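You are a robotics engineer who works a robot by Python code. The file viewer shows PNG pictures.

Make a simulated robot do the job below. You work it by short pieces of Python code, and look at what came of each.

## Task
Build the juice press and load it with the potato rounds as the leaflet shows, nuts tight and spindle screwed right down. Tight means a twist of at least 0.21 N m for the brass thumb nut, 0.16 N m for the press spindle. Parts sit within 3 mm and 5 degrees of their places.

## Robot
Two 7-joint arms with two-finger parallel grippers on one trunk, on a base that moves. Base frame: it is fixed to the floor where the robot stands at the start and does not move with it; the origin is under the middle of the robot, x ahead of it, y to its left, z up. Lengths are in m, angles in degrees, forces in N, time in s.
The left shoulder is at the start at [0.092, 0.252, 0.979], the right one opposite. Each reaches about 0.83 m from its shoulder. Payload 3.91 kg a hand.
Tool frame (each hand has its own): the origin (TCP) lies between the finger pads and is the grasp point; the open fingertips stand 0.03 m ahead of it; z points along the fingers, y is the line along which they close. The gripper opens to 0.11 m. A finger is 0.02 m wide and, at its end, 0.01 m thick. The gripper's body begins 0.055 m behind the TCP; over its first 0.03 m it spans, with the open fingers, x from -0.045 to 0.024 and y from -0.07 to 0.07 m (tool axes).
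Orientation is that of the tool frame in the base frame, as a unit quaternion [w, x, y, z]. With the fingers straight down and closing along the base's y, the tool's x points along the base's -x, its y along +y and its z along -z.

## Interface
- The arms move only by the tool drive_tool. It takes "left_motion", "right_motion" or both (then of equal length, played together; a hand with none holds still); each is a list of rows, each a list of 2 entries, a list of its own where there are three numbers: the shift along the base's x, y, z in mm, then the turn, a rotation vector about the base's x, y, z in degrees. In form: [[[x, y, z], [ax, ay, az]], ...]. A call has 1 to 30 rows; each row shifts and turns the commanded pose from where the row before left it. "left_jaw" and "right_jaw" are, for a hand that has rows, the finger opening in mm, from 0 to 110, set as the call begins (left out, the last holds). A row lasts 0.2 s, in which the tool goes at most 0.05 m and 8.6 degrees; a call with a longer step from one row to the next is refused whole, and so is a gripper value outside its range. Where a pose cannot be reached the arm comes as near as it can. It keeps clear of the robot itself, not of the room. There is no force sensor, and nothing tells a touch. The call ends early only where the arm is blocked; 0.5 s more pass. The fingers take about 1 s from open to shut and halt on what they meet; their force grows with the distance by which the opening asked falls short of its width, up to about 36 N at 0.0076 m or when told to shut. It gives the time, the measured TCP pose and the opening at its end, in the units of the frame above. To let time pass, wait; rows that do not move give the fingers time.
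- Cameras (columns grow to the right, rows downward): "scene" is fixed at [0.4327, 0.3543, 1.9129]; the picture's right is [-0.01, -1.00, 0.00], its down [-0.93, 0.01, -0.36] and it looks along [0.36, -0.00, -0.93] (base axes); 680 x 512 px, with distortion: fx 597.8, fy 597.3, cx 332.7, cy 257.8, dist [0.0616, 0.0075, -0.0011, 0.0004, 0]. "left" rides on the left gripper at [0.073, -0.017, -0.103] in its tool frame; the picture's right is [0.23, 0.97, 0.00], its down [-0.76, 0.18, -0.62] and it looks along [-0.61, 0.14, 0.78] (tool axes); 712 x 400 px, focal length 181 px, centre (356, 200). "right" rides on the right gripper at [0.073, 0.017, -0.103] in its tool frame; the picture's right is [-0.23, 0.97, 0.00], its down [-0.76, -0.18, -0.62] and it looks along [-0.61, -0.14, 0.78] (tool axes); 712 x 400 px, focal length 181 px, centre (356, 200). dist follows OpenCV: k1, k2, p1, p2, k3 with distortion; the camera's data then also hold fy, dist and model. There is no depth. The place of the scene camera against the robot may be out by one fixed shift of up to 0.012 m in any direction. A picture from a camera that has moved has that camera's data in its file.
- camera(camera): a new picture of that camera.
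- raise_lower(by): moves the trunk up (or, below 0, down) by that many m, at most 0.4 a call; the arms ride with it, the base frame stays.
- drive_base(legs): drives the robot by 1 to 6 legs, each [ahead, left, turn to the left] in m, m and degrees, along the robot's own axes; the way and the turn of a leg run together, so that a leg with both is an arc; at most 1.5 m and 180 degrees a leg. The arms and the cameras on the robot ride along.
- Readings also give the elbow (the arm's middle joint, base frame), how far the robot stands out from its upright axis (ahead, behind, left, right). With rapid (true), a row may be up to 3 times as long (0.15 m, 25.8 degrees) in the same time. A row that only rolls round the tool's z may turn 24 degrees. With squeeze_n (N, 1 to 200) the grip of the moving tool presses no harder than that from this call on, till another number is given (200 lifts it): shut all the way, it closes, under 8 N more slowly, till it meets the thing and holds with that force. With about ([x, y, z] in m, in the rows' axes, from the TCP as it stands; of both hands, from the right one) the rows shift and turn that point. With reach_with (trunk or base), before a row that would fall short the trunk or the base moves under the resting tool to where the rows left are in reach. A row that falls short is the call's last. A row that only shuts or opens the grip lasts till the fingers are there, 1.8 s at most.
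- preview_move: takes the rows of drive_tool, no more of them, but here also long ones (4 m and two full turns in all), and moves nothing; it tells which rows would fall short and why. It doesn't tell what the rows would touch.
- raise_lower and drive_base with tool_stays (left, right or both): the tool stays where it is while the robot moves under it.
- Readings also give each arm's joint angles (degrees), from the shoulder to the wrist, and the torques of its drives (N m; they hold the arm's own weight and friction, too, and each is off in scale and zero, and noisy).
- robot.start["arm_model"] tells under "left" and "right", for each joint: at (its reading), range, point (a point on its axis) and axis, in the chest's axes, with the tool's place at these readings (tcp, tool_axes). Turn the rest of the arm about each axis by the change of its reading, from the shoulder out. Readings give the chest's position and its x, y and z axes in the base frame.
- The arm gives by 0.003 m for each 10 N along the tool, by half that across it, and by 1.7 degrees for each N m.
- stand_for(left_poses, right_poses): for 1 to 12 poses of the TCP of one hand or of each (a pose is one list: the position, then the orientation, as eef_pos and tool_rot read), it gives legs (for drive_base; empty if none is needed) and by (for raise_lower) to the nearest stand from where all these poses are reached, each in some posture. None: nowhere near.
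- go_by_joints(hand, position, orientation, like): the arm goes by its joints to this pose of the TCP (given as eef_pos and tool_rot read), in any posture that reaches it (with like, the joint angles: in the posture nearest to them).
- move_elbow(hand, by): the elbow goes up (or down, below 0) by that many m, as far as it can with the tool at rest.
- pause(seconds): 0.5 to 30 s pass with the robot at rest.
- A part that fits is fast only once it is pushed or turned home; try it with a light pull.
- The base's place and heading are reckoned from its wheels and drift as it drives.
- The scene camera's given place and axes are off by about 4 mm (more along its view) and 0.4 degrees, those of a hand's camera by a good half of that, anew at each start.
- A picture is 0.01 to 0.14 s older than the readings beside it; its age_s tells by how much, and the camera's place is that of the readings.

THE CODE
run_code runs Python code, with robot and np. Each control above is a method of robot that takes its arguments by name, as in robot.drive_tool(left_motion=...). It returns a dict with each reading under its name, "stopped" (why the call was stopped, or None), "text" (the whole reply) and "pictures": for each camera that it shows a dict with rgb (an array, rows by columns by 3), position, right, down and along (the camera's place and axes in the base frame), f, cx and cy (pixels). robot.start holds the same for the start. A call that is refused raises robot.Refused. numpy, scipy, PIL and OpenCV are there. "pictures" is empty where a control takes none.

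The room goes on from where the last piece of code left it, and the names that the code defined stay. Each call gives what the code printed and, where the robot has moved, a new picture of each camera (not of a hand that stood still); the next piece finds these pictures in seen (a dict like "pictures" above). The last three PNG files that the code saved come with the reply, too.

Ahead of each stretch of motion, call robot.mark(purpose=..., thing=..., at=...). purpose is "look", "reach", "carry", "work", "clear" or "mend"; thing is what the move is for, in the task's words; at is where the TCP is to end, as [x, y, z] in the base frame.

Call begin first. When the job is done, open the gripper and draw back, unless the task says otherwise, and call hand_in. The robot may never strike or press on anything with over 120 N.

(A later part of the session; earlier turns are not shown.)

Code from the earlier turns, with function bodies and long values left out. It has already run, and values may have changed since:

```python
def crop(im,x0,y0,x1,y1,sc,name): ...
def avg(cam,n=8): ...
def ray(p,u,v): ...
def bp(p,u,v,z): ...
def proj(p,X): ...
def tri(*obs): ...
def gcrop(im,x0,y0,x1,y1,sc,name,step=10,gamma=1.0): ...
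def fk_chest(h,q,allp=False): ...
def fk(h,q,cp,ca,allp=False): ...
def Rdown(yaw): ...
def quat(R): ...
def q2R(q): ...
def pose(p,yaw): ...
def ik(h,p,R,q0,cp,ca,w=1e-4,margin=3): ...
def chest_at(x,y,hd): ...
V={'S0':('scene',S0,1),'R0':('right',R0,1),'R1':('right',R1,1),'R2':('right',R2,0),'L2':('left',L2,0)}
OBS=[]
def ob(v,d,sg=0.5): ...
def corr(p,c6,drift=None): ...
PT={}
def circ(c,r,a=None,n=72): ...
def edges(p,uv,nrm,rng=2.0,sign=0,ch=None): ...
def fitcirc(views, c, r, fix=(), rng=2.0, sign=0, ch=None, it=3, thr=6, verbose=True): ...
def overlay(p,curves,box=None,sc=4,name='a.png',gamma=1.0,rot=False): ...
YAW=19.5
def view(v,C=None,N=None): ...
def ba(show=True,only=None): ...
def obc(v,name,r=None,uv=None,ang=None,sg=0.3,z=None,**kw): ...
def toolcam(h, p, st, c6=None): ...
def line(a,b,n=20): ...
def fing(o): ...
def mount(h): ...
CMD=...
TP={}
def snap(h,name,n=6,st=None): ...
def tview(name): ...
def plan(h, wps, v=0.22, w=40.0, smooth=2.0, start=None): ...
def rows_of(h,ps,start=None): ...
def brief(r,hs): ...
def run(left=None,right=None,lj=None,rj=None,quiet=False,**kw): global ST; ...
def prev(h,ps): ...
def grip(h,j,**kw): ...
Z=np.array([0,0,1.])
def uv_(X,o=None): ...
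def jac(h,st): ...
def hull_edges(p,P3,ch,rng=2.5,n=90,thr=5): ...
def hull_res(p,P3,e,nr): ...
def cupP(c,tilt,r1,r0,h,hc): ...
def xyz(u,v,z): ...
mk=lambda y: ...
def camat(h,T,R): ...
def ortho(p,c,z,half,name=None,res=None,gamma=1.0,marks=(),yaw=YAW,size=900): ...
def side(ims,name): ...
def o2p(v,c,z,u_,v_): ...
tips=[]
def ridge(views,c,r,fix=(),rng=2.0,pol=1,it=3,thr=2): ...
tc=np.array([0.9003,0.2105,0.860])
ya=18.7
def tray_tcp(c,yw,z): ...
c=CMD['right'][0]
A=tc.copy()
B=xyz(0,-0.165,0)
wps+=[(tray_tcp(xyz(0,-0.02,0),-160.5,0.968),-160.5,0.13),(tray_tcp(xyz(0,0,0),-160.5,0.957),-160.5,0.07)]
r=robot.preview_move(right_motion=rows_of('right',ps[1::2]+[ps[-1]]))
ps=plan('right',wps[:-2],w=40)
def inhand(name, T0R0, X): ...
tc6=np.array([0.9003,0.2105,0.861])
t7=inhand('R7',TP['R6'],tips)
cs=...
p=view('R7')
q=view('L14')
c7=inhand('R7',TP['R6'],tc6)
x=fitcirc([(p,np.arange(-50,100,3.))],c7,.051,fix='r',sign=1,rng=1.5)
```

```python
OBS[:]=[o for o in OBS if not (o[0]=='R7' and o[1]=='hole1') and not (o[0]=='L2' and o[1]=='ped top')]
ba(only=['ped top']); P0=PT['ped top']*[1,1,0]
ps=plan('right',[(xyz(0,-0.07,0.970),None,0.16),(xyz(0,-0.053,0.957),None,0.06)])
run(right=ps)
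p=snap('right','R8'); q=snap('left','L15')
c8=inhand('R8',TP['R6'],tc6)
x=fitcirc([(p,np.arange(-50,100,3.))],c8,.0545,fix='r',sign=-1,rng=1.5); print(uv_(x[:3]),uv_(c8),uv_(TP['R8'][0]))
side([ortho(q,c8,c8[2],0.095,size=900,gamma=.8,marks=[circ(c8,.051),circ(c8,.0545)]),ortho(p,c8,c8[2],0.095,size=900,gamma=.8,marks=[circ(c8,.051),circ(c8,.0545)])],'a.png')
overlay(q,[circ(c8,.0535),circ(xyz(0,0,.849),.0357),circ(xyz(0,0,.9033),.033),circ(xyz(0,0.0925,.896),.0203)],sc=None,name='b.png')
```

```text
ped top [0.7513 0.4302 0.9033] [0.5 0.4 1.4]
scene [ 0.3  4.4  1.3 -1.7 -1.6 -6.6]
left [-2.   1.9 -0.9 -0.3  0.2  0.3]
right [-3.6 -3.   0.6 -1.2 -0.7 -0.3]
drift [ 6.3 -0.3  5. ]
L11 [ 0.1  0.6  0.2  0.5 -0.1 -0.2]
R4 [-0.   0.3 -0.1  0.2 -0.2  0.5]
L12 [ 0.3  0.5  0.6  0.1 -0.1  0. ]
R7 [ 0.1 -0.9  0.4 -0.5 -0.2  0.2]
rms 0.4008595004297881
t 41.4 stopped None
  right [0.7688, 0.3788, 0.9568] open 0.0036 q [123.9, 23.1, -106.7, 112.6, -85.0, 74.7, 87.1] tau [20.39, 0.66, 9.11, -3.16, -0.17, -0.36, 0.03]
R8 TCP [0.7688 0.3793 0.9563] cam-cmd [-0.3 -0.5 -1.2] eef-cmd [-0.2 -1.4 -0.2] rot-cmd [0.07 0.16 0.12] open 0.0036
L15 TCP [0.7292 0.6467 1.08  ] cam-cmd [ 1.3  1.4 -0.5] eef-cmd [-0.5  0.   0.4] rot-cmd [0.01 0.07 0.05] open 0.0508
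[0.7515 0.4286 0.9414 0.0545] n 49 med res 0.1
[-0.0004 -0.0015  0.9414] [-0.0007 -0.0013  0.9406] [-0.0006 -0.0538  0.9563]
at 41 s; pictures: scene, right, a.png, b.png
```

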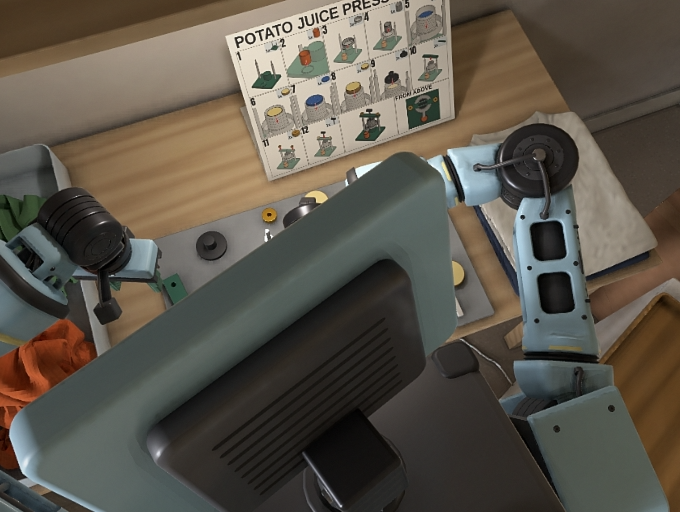

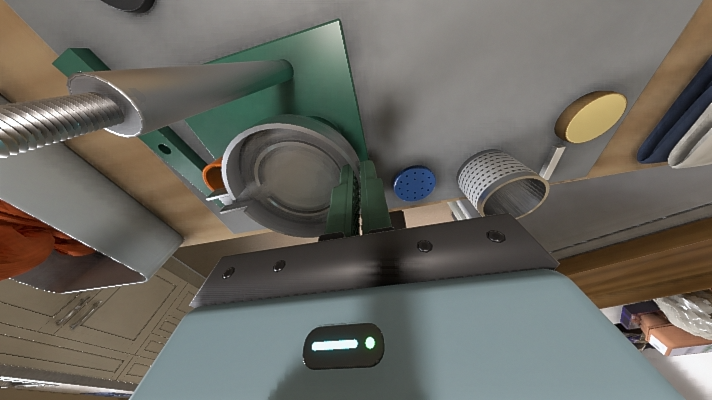

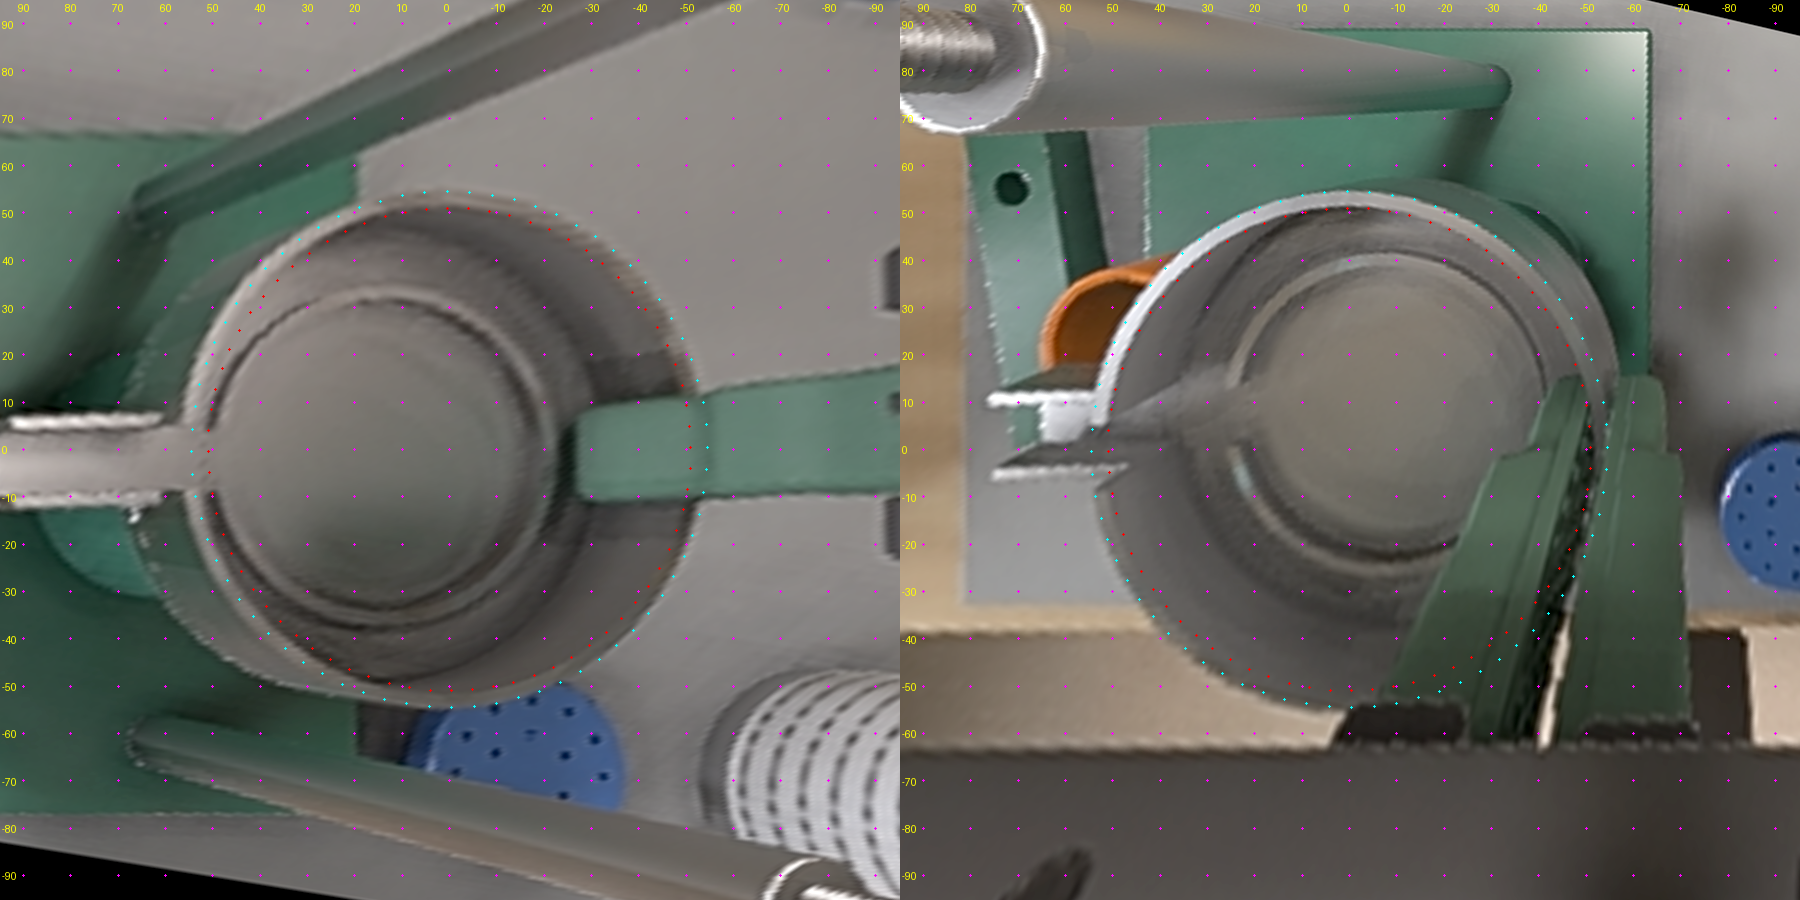

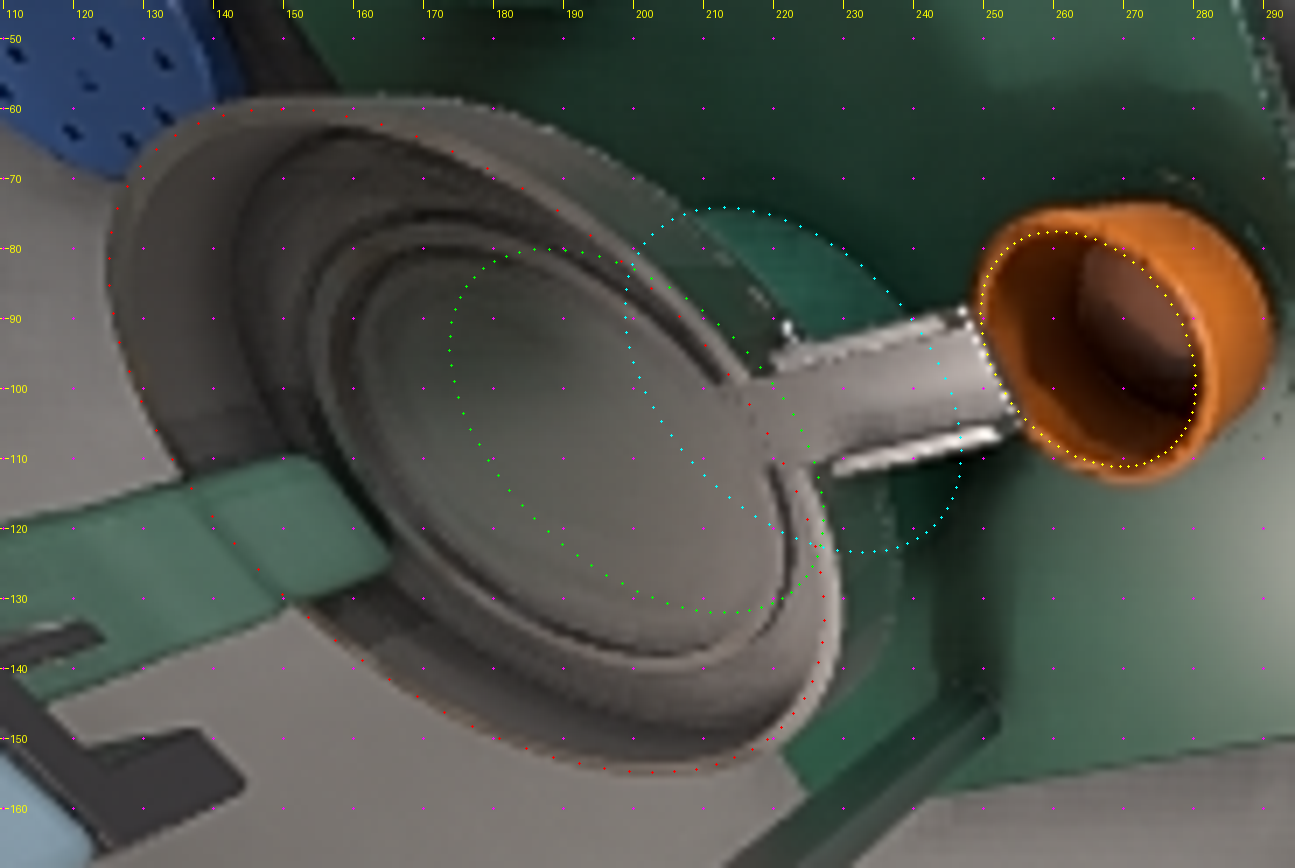

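```python
print(uv_(PT['postF sh']),uv_(PT['postN sh']))
a=fitcirc([(p,np.arange(0,360,5.))],PT['postF sh'],.0075,fix='z',rng=5); print(uv_(a[:3]))
b=fitcirc([(p,np.arange(-160,20,5.))],[*PT['postF sh'][:2],0.849],.0078,fix='zr',rng=3,thr=3); print(uv_(b[:3]))
overlay(p,[circ(a[:3],a[3]),circ(b[:3],b[3]),circ(PT['postF sh'],.0078),np.array([PT['plate FR']])],box=[0,0,380,180],sc=5)
obc('R8','potato',sign=-1);obc('R8','holeM',sign=1);obc('R8','disc2',ch=[-1,0,1],sign=-1); OBS.pop()
print(PT['potato'],PT['holeM'],PT['disc2'])
b2=fitcirc([(q,np.arange(100,200,4.))],xyz(0,0,.849),.0357,fix='zr',rng=2,thr=2); print(uv_(b2[:3]))
```

```text
[ 0.0776 -0.      1.0041] [-0.0774 -0.      1.0042]
[0.8249 0.4561 1.0041 0.0076] n 62 med res 0.33
[ 0.078  -0.0001  1.0041]
[0.8253 0.455  0.849  0.0078] n 35 med res 0.08
[ 0.0781 -0.0013  0.849 ]
R8 potato [0.8172 0.124  0.8483 0.0254] n 72 med res 0.09
R8 holeM [0.7292 0.6114 0.8494 0.0065] n 72 med res 0.1
R8 disc2 [0.7062 0.2895 0.8408 0.0295] n 61 med res 0.1
[0.817  0.1257 0.8483] [0.7291 0.6114 0.8494] [0.7058 0.2903 0.8408]
[0.7517 0.4303 0.849  0.0357] n 20 med res 0.09
[ 0.0003 -0.      0.849 ]
at 41 s; pictures: a.png
```

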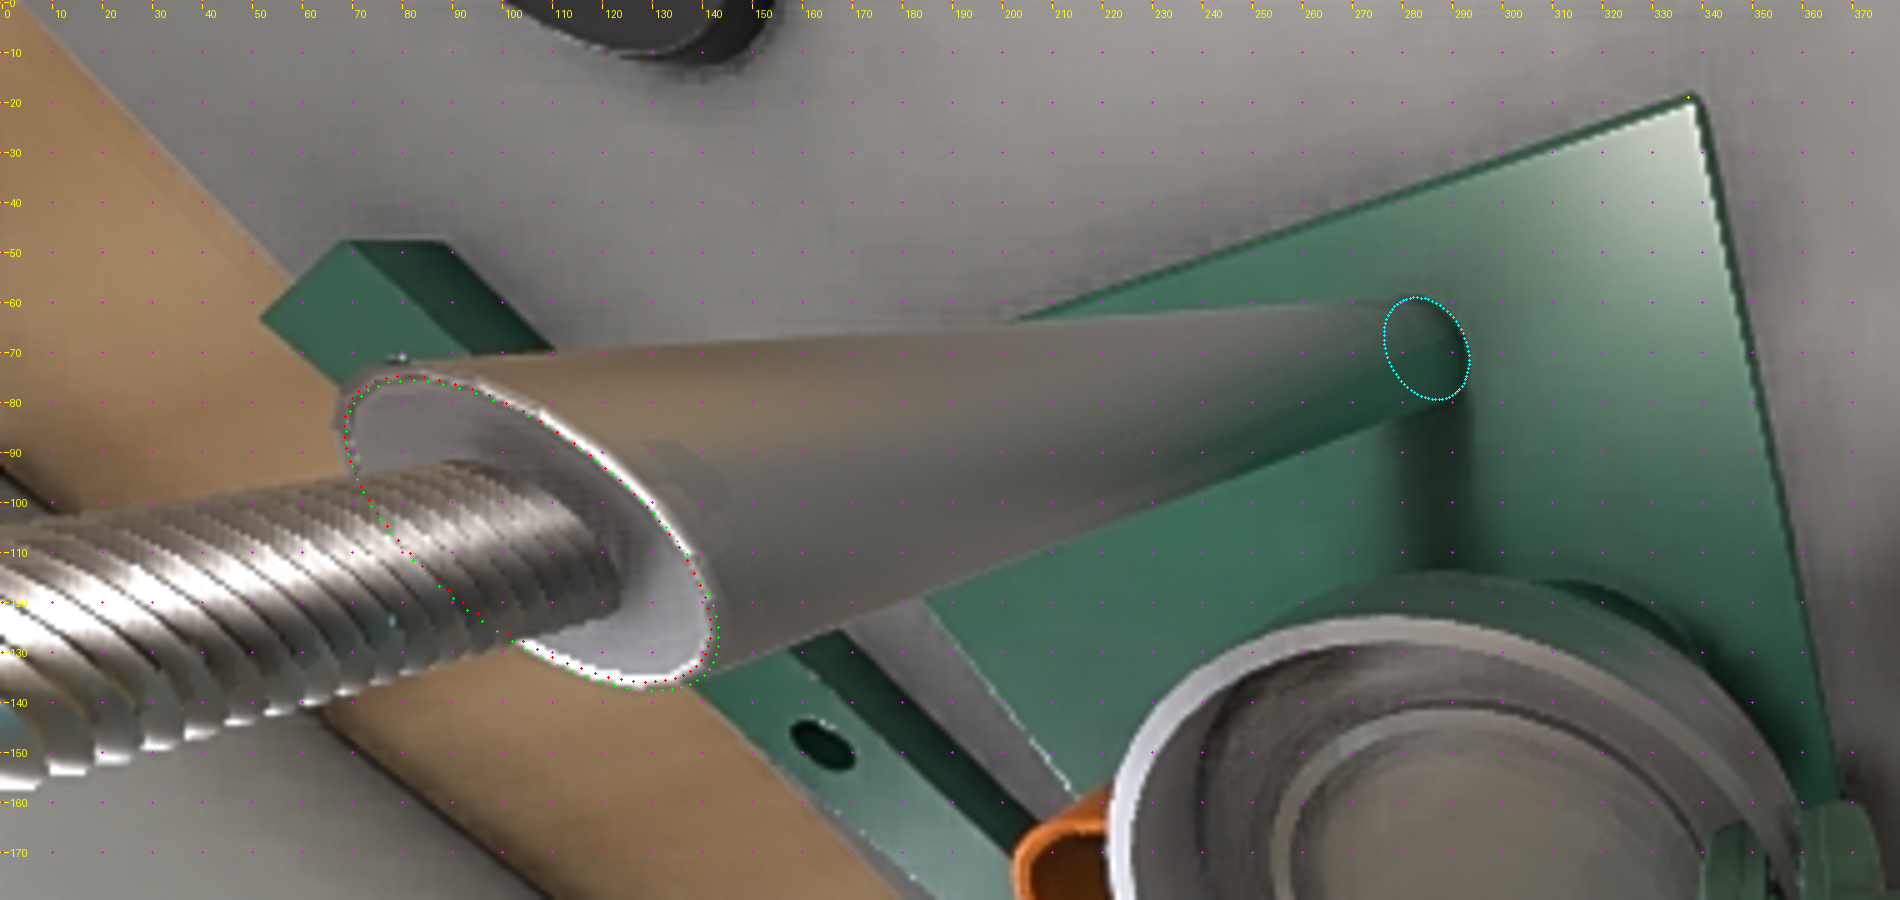

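```python
x_=proj(p,a[:3]); OBS.append(('R8','postF sh',x_[0],x_[1],0.7))
ps=plan('right',[(xyz(0.0005,-0.0526,0.951),None,0.03),(xyz(0.0005,-0.0526,0.9425),None,0.025)])
run(right=ps)
p=snap('right','R9'); q=snap('left','L16')
c9=inhand('R9',TP['R6'],tc6)
x=fitcirc([(p,np.arange(-50,100,3.))],c9,.0545,fix='r',sign=-1,rng=1.5); print(uv_(x[:3]),uv_(c9),uv_(TP['R9'][0]))
side([ortho(q,c9,c9[2],0.095,size=900,gamma=.8,marks=[circ(c9,.051),circ(c9,.0545)]),ortho(p,c9,c9[2],0.095,size=900,gamma=.8,marks=[circ(c9,.051),circ(c9,.0545)])],'a.png')
```

```text
t 42.5 stopped None
  right [0.7683, 0.3803, 0.9415] open 0.0036 q [122.5, 22.7, -107.7, 112.2, -86.9, 73.7, 87.4] tau [20.94, 0.97, 9.16, -2.55, -0.14, -0.34, 0.03]
R9 TCP [0.7681 0.3808 0.9408] cam-cmd [-1.5  0.6 -2.3] eef-cmd [-1.1 -0.5 -1. ] rot-cmd [0.08 0.28 0.17] open 0.0036
L16 TCP [0.7292 0.6468 1.08  ] cam-cmd [ 1.3  1.5 -0.5] eef-cmd [-0.5  0.1  0.4] rot-cmd [0.   0.07 0.06] open 0.0508
[0.7507 0.4302 0.9259 0.0545] n 50 med res 0.1
[-0.0006  0.0002  0.9259] [-0.0009  0.0004  0.9251] [-0.0007 -0.0521  0.9408]
at 43 s; pictures: scene, right, a.png
```

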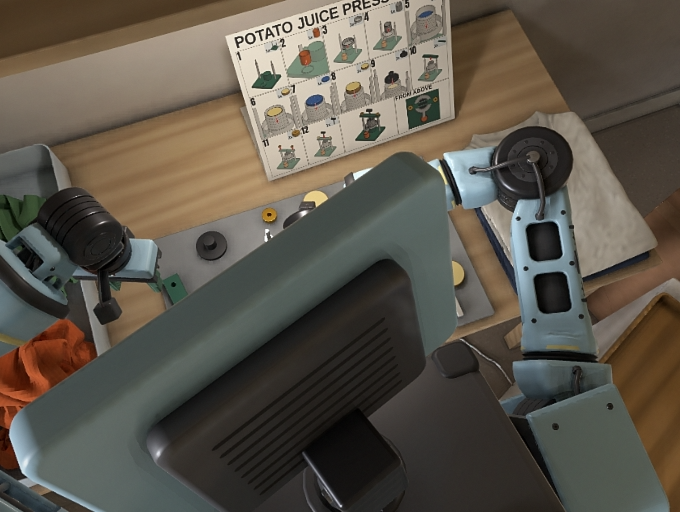

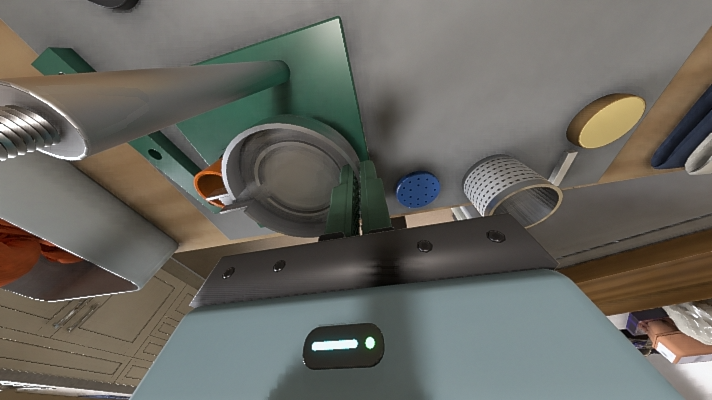

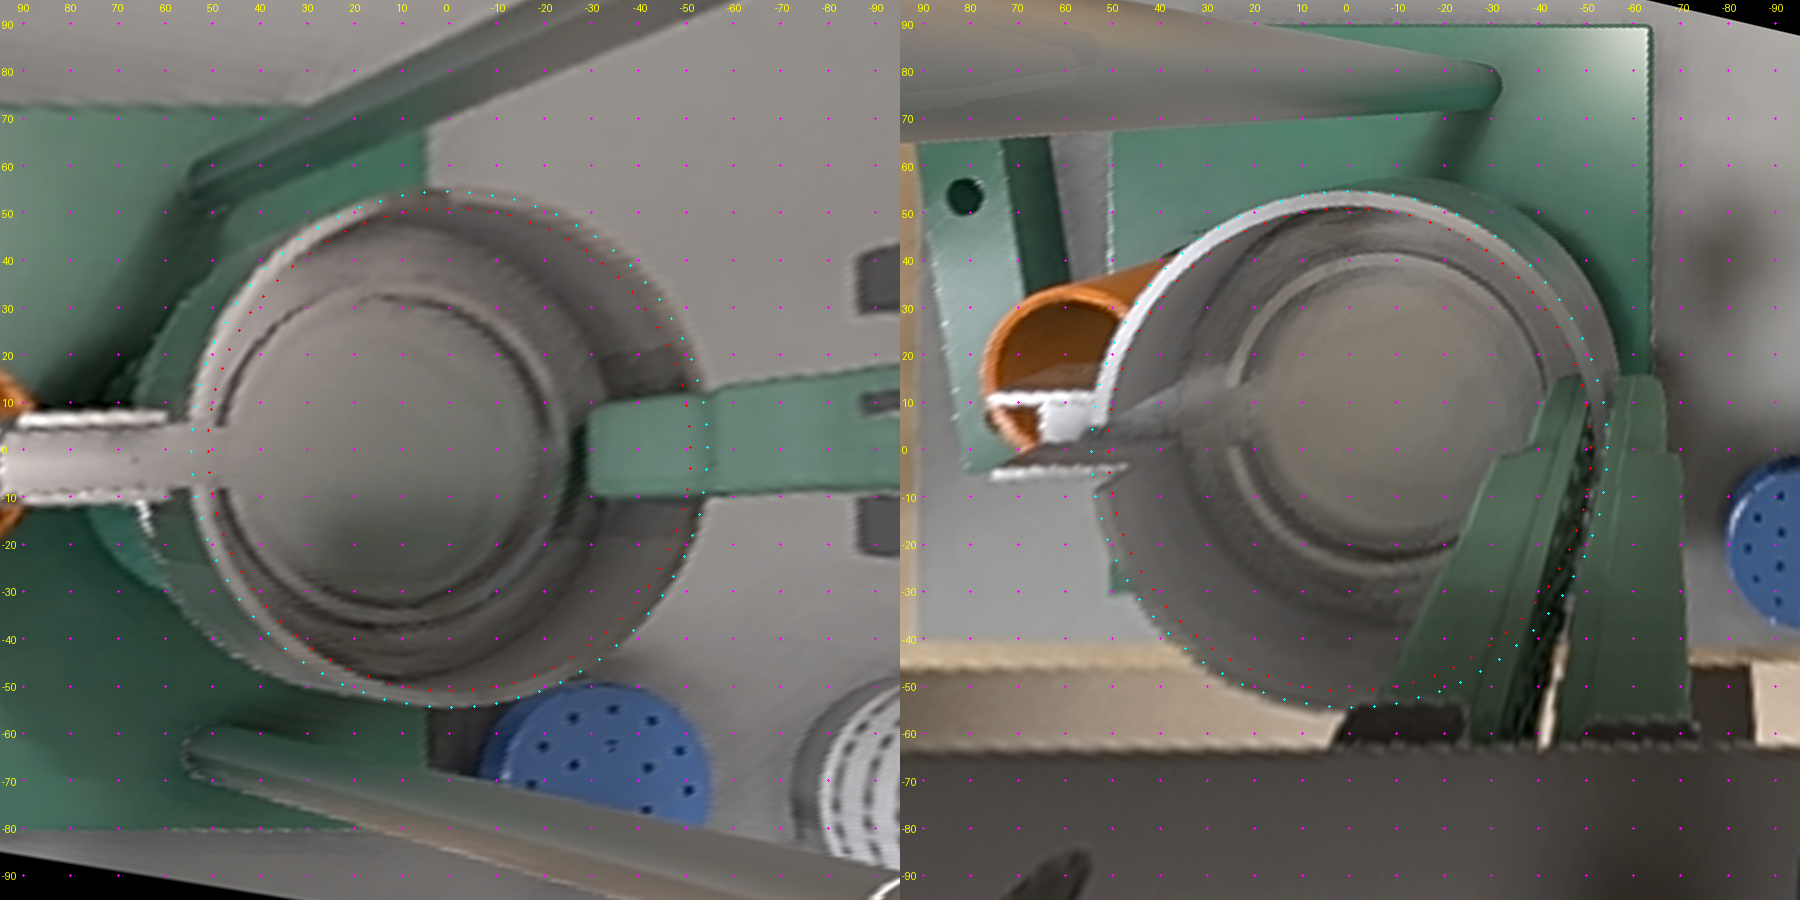

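```python
c=CMD['right'][0];R=CMD['right'][1]
run(right=[(c-0.0015*Z,R),(c-0.003*Z,R)])
p=snap('right','R10')
c9=inhand('R10',TP['R6'],tc6)
x=fitcirc([(p,np.arange(-50,100,3.))],c9,.0545,fix='r',sign=-1,rng=1.5); print(uv_(x[:3]),uv_(c9),uv_(TP['R10'][0]))
```

```text
t 43.0 stopped None
  right [0.7681, 0.38, 0.9411] open 0.0036 q [122.3, 22.9, -107.7, 112.3, -87.1, 73.4, 87.4] tau [18.32, 0.68, 7.66, -2.94, -0.03, -0.27, -0.06]
R10 TCP [0.7684 0.3803 0.9402] cam-cmd [-0.6 -0.2 -0.3] eef-cmd [-1.3 -0.8  1.6] rot-cmd [0.42 0.23 0.14] open 0.0036
[0.7515 0.4291 0.9272 0.0545] n 49 med res 0.1
[-0.0002 -0.0011  0.9272] [-0.0007 -0.0002  0.9247] [-0.0006 -0.0527  0.9402]
at 43 s; pictures: scene
```

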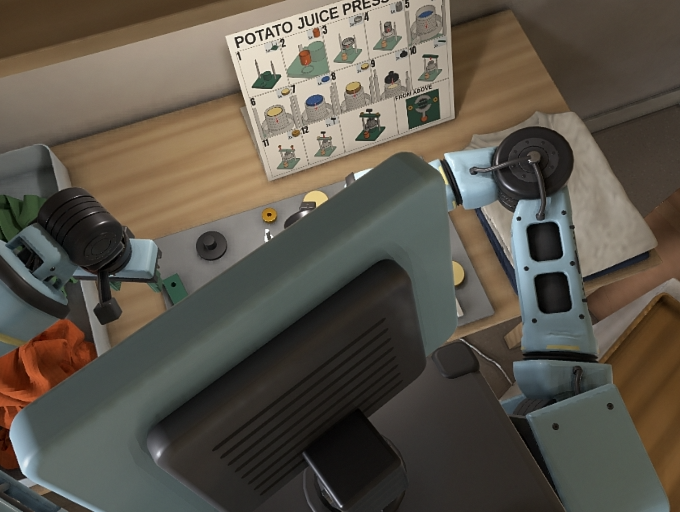

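```python
obc('R9','potato',sign=-1);obc('R9','holeM',sign=1)
for v in ('L15',): 
    for n in('hole1','holeM','hole2'): obc(v,n,sign=1)
ba(only=['ped top','basket','potato','disc2'])
bc=PT['basket']
side([ortho(view(v),bc,0.899,0.05,size=600,gamma=.8,marks=[circ([*bc[:2],.899],.031),circ([*bc[:2],.899],.034)]) for v in('S0','R3','R9')],'a.png')
side([ortho(view(v),bc,0.899,0.05,size=600,gamma=.8,marks=[circ([*bc[:2],.899],.031),circ([*bc[:2],.899],.034)]) for v in('R8','L8','L12')],'b.png')
gcrop(V['R9'][1]['rgb'],450,130,600,240,9,'c.png')
```

```text
R9 potato [0.8165 0.1254 0.8483 0.0253] n 72 med res 0.1
R9 holeM [0.7285 0.6111 0.8494 0.0065] n 72 med res 0.1
L15 hole1 [0.6612 0.5744 0.8493 0.0047] n 72 med res 0.1
L15 holeM [0.7294 0.6119 0.8494 0.0066] n 72 med res 0.1
L15 hole2 [0.7975 0.6491 0.8495 0.0046] n 72 med res 0.1
basket [0.7332 0.1996 0.8983] [1.1 1.4 4.2]
disc2 [0.7057 0.2903 0.841 ] [0.9 1.  2.9]
ped top [0.7513 0.4301 0.9034] [0.4 0.4 1.4]
potato [0.8169 0.1257 0.8485] [0.5 0.7 1.5]
scene [ 0.2  4.4  1.4 -1.4 -1.6 -6.6]
left [-1.8  1.6 -1.1 -0.3  0.2  0.3]
right [-3.5 -3.1  0.7 -1.4 -0.7 -0.3]
drift [ 6.4 -0.2  5.2]
R7 [-0.  -0.8  0.5 -0.4 -0.1  0.2]
R8 [-0.1 -0.5 -0.3 -0.2 -0.   0.6]
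L15 [ 0.3 -0.3 -0.1 -0.2 -0.1 -0.1]
R9 [ 0.4  0.   0.2 -0.  -0.2 -0.4]
rms 0.3917006069281114
at 43 s; pictures: a.png, b.png, c.png
```

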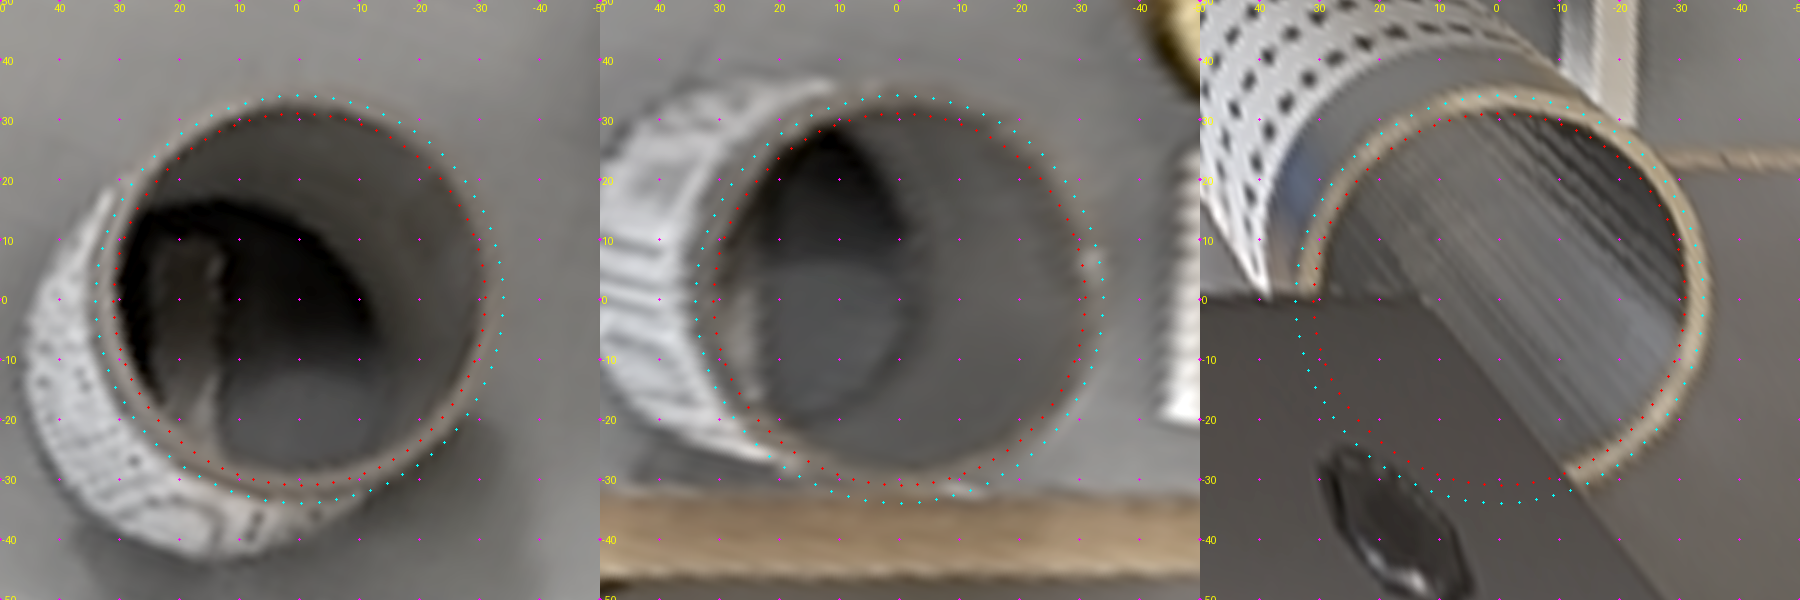

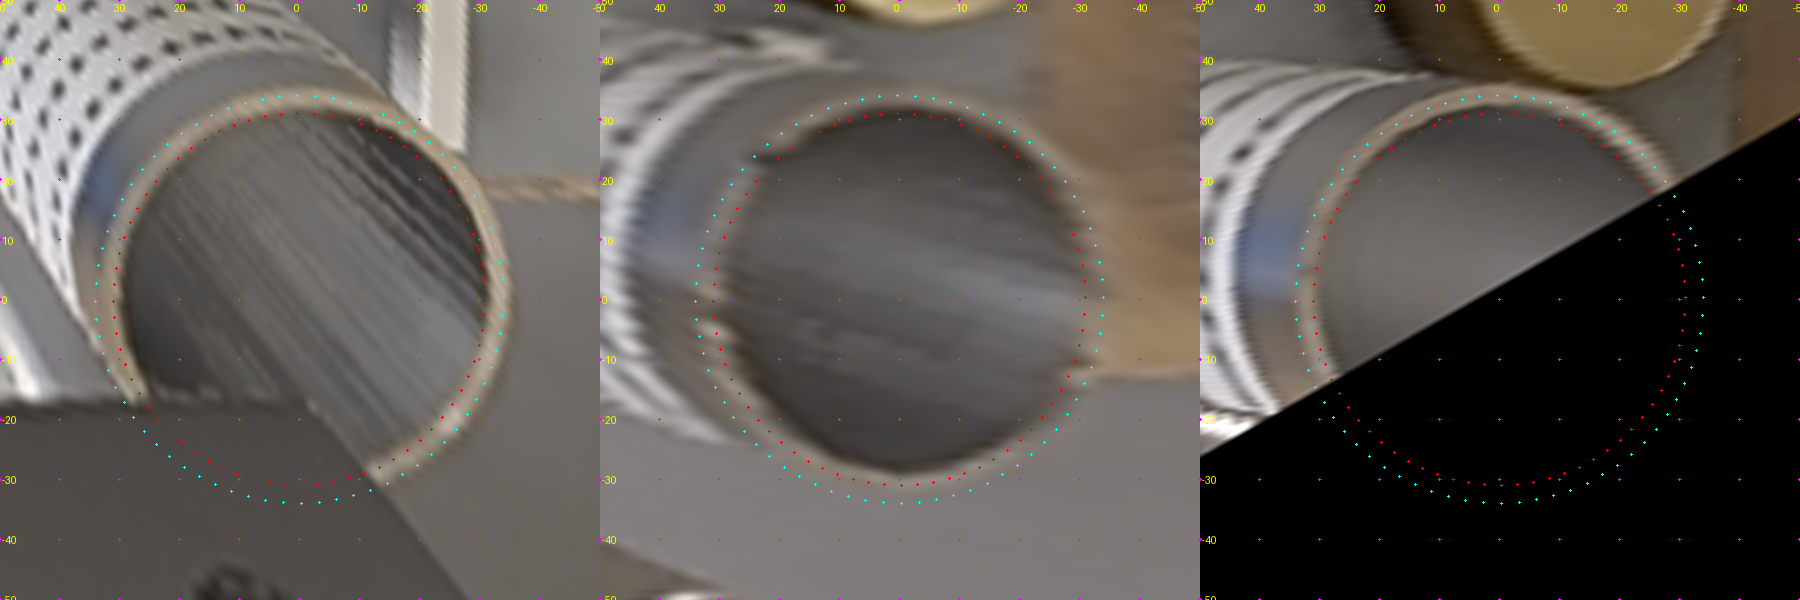

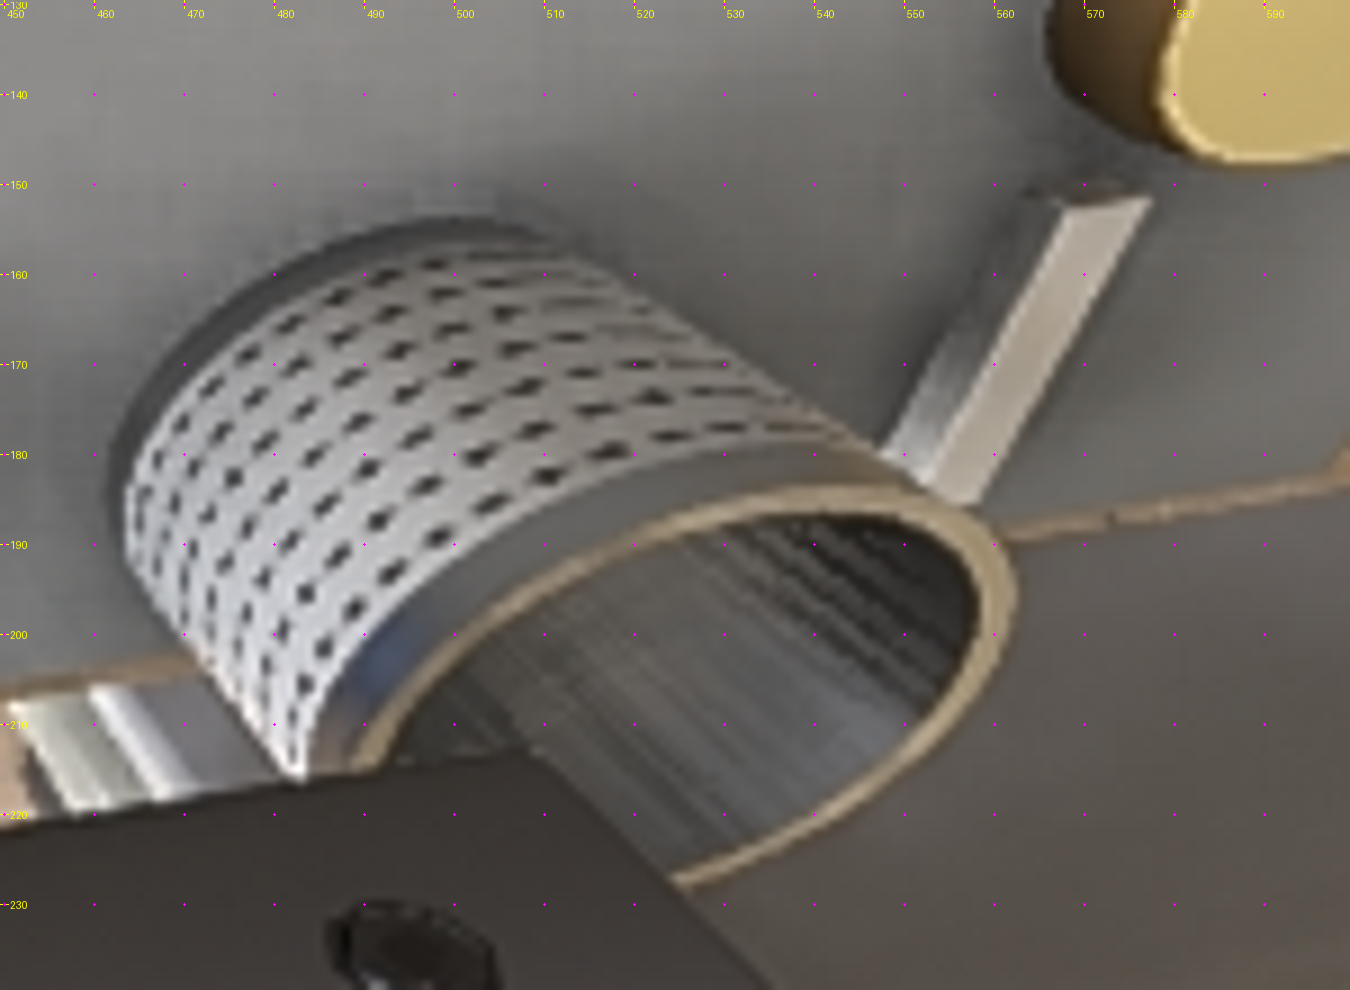

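```python
bk=fitcirc([(view('R8'),np.arange(-110,130,4.)),(view('R9'),np.arange(-110,100,4.)),view('L8'),(view('L12'),np.arange(-30,125,4.)),view('S0')],[0.7346,0.1994,0.899],.0305,sign=1,rng=1.5)
robot.mark(purpose='clear',thing='juice tray',at=list(map(float,xyz(0,-0.06,0.985))))
c=CMD['right'][0];R=CMD['right'][1]
grip('right',18,quiet=True)
run(right=plan('right',[(c+[0,0,0.04],None,0.15)],smooth=1),quiet=True)
robot.mark(purpose='reach',thing='basket',at=[float(bk[0]),float(bk[1]),0.906])
ps=plan('right',[(xyz(-0.01,-0.13,0.985),None),((bk[0],bk[1],0.975),None),((bk[0],bk[1],0.95),None,.12)])
run(right=ps,rj=88)
p=snap('right','R11'); q=snap('left','L17')
x=fitcirc([p],bk[:3],bk[3],fix='r',sign=1,rng=2)
side([ortho(p,bk,bk[2],0.06,size=800,gamma=.8,marks=[circ(bk[:3],bk[3]),circ(bk[:3],.034)]),ortho(q,P0,0.926,0.12,size=800,gamma=.8,marks=[circ(xyz(0,0,.926),.051),circ(xyz(0,0,.926),.0545)])],'a.png')
```

```text
[0.7349 0.2002 0.8996 0.0309] n 293 med res 0.1
t 46.6 stopped None
  right [0.734, 0.2004, 0.9501] open 0.0884 q [125.3, 55.7, -113.6, 140.9, -95.3, 76.2, 84.1] tau [13.96, -0.38, 6.0, -1.57, -0.19, -0.09, 0.04]
R11 TCP [0.7338 0.2006 0.9495] cam-cmd [-1.2  0.5 -1.1] eef-cmd [-0.9  0.2  0.1] rot-cmd [0.14 0.03 0.16] open 0.0884
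L17 TCP [0.729  0.6466 1.08  ] cam-cmd [ 1.1  1.3 -0.5] eef-cmd [-0.7 -0.1  0.4] rot-cmd [0.01 0.05 0.05] open 0.0508
[0.7345 0.1996 0.8999 0.0309] n 36 med res 0.13
at 47 s; pictures: scene, right, a.png
```

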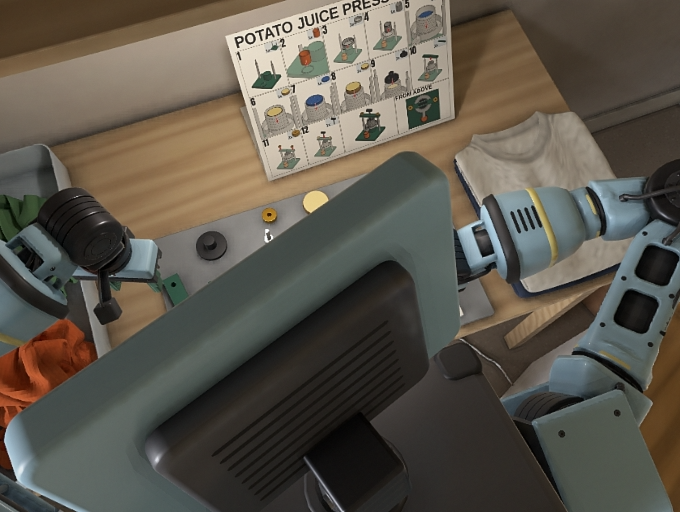

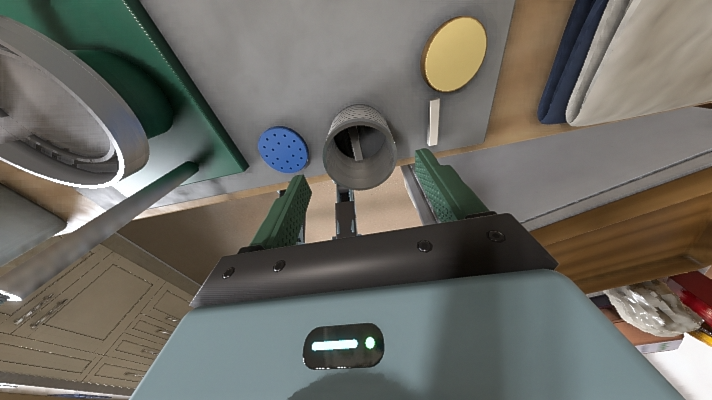

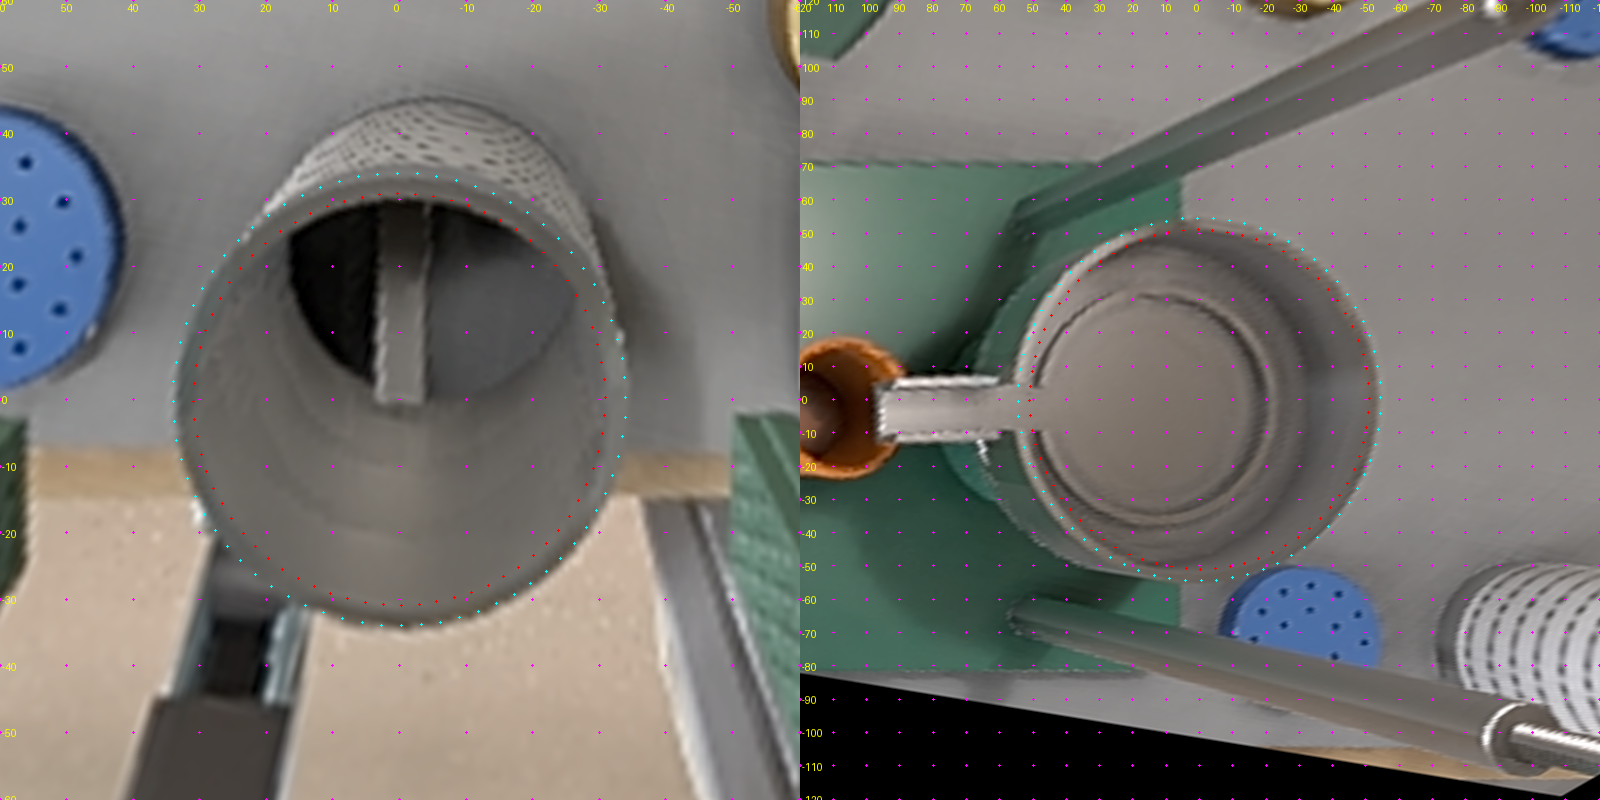

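```python
g=np.array([bk[0]+.0005,bk[1]-.0005,0.906])
run(right=plan('right',[(g,None,0.1)]),quiet=True)
snap('right','R12')
grip('right',0,squeeze_n=25)
p=snap('right','R13')
robot.mark(purpose='carry',thing='basket',at=list(map(float,xyz(0,0,0.979))))
ps=plan('right',[(g+[0,0,0.04],None,0.12),(xyz(-0.06,-0.17,1.0),None),(xyz(-0.005,-0.10,1.02),None),(xyz(0.0005,-0.005,1.018),None,.18),(xyz(0.0005,0.0003,0.991),None,0.08)])
run(right=ps)
p=snap('right','R14'); q=snap('left','L18')
c=inhand('R14',TP['R13'],bk[:3]); print(uv_(c))
side([ortho(v,c,c[2],0.06,size=800,gamma=.8,marks=[circ(c,bk[3]),circ(c,.034)]) for v in (p,q)],'a.png')
overlay(q,[circ(c,.0309),circ(c-[0,0,.0666],.034),circ(xyz(0,0,.909),.035)],sc=None,name='b.png')
```

```text
R12 TCP [0.7343 0.2011 0.9055] cam-cmd [-0.9  1.5 -0.9] eef-cmd [-1.2  1.3  0. ] rot-cmd [0.11 0.14 0.1 ] open 0.0884
t 49.3 stopped None
  right [0.7342, 0.2009, 0.9061] open 0.0664 q [118.8, 54.5, -116.5, 139.0, -103.7, 73.3, 85.3] tau [14.31, -0.38, 6.19, -0.84, -0.1, 0.05, 0.06]
R13 TCP [0.7343 0.2009 0.9056] cam-cmd [-1.   1.2 -0.9] eef-cmd [-1.2  1.2  0.1] rot-cmd [0.03 0.11 0.15] open 0.0664
t 52.1 stopped None
  right [0.7523, 0.4322, 0.9891] open 0.0664 q [125.5, 14.4, -103.3, 105.8, -80.4, 77.1, 88.6] tau [20.66, 0.93, 8.92, -3.75, -0.06, 0.05, -0.04]
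R14 TCP [0.7519 0.4313 0.9894] cam-cmd [-0.3 -0.2 -1.4] eef-cmd [ 0.6  1.6 -1.9] rot-cmd [0.   0.16 0.08] open 0.0664
L18 TCP [0.7291 0.6467 1.0801] cam-cmd [ 1.2  1.4 -0.4] eef-cmd [-0.6  0.   0.5] rot-cmd [0.01 0.05 0.05] open 0.0508
[0.0012 0.0001 0.9833]
at 52 s; pictures: scene, right, a.png, b.png
```

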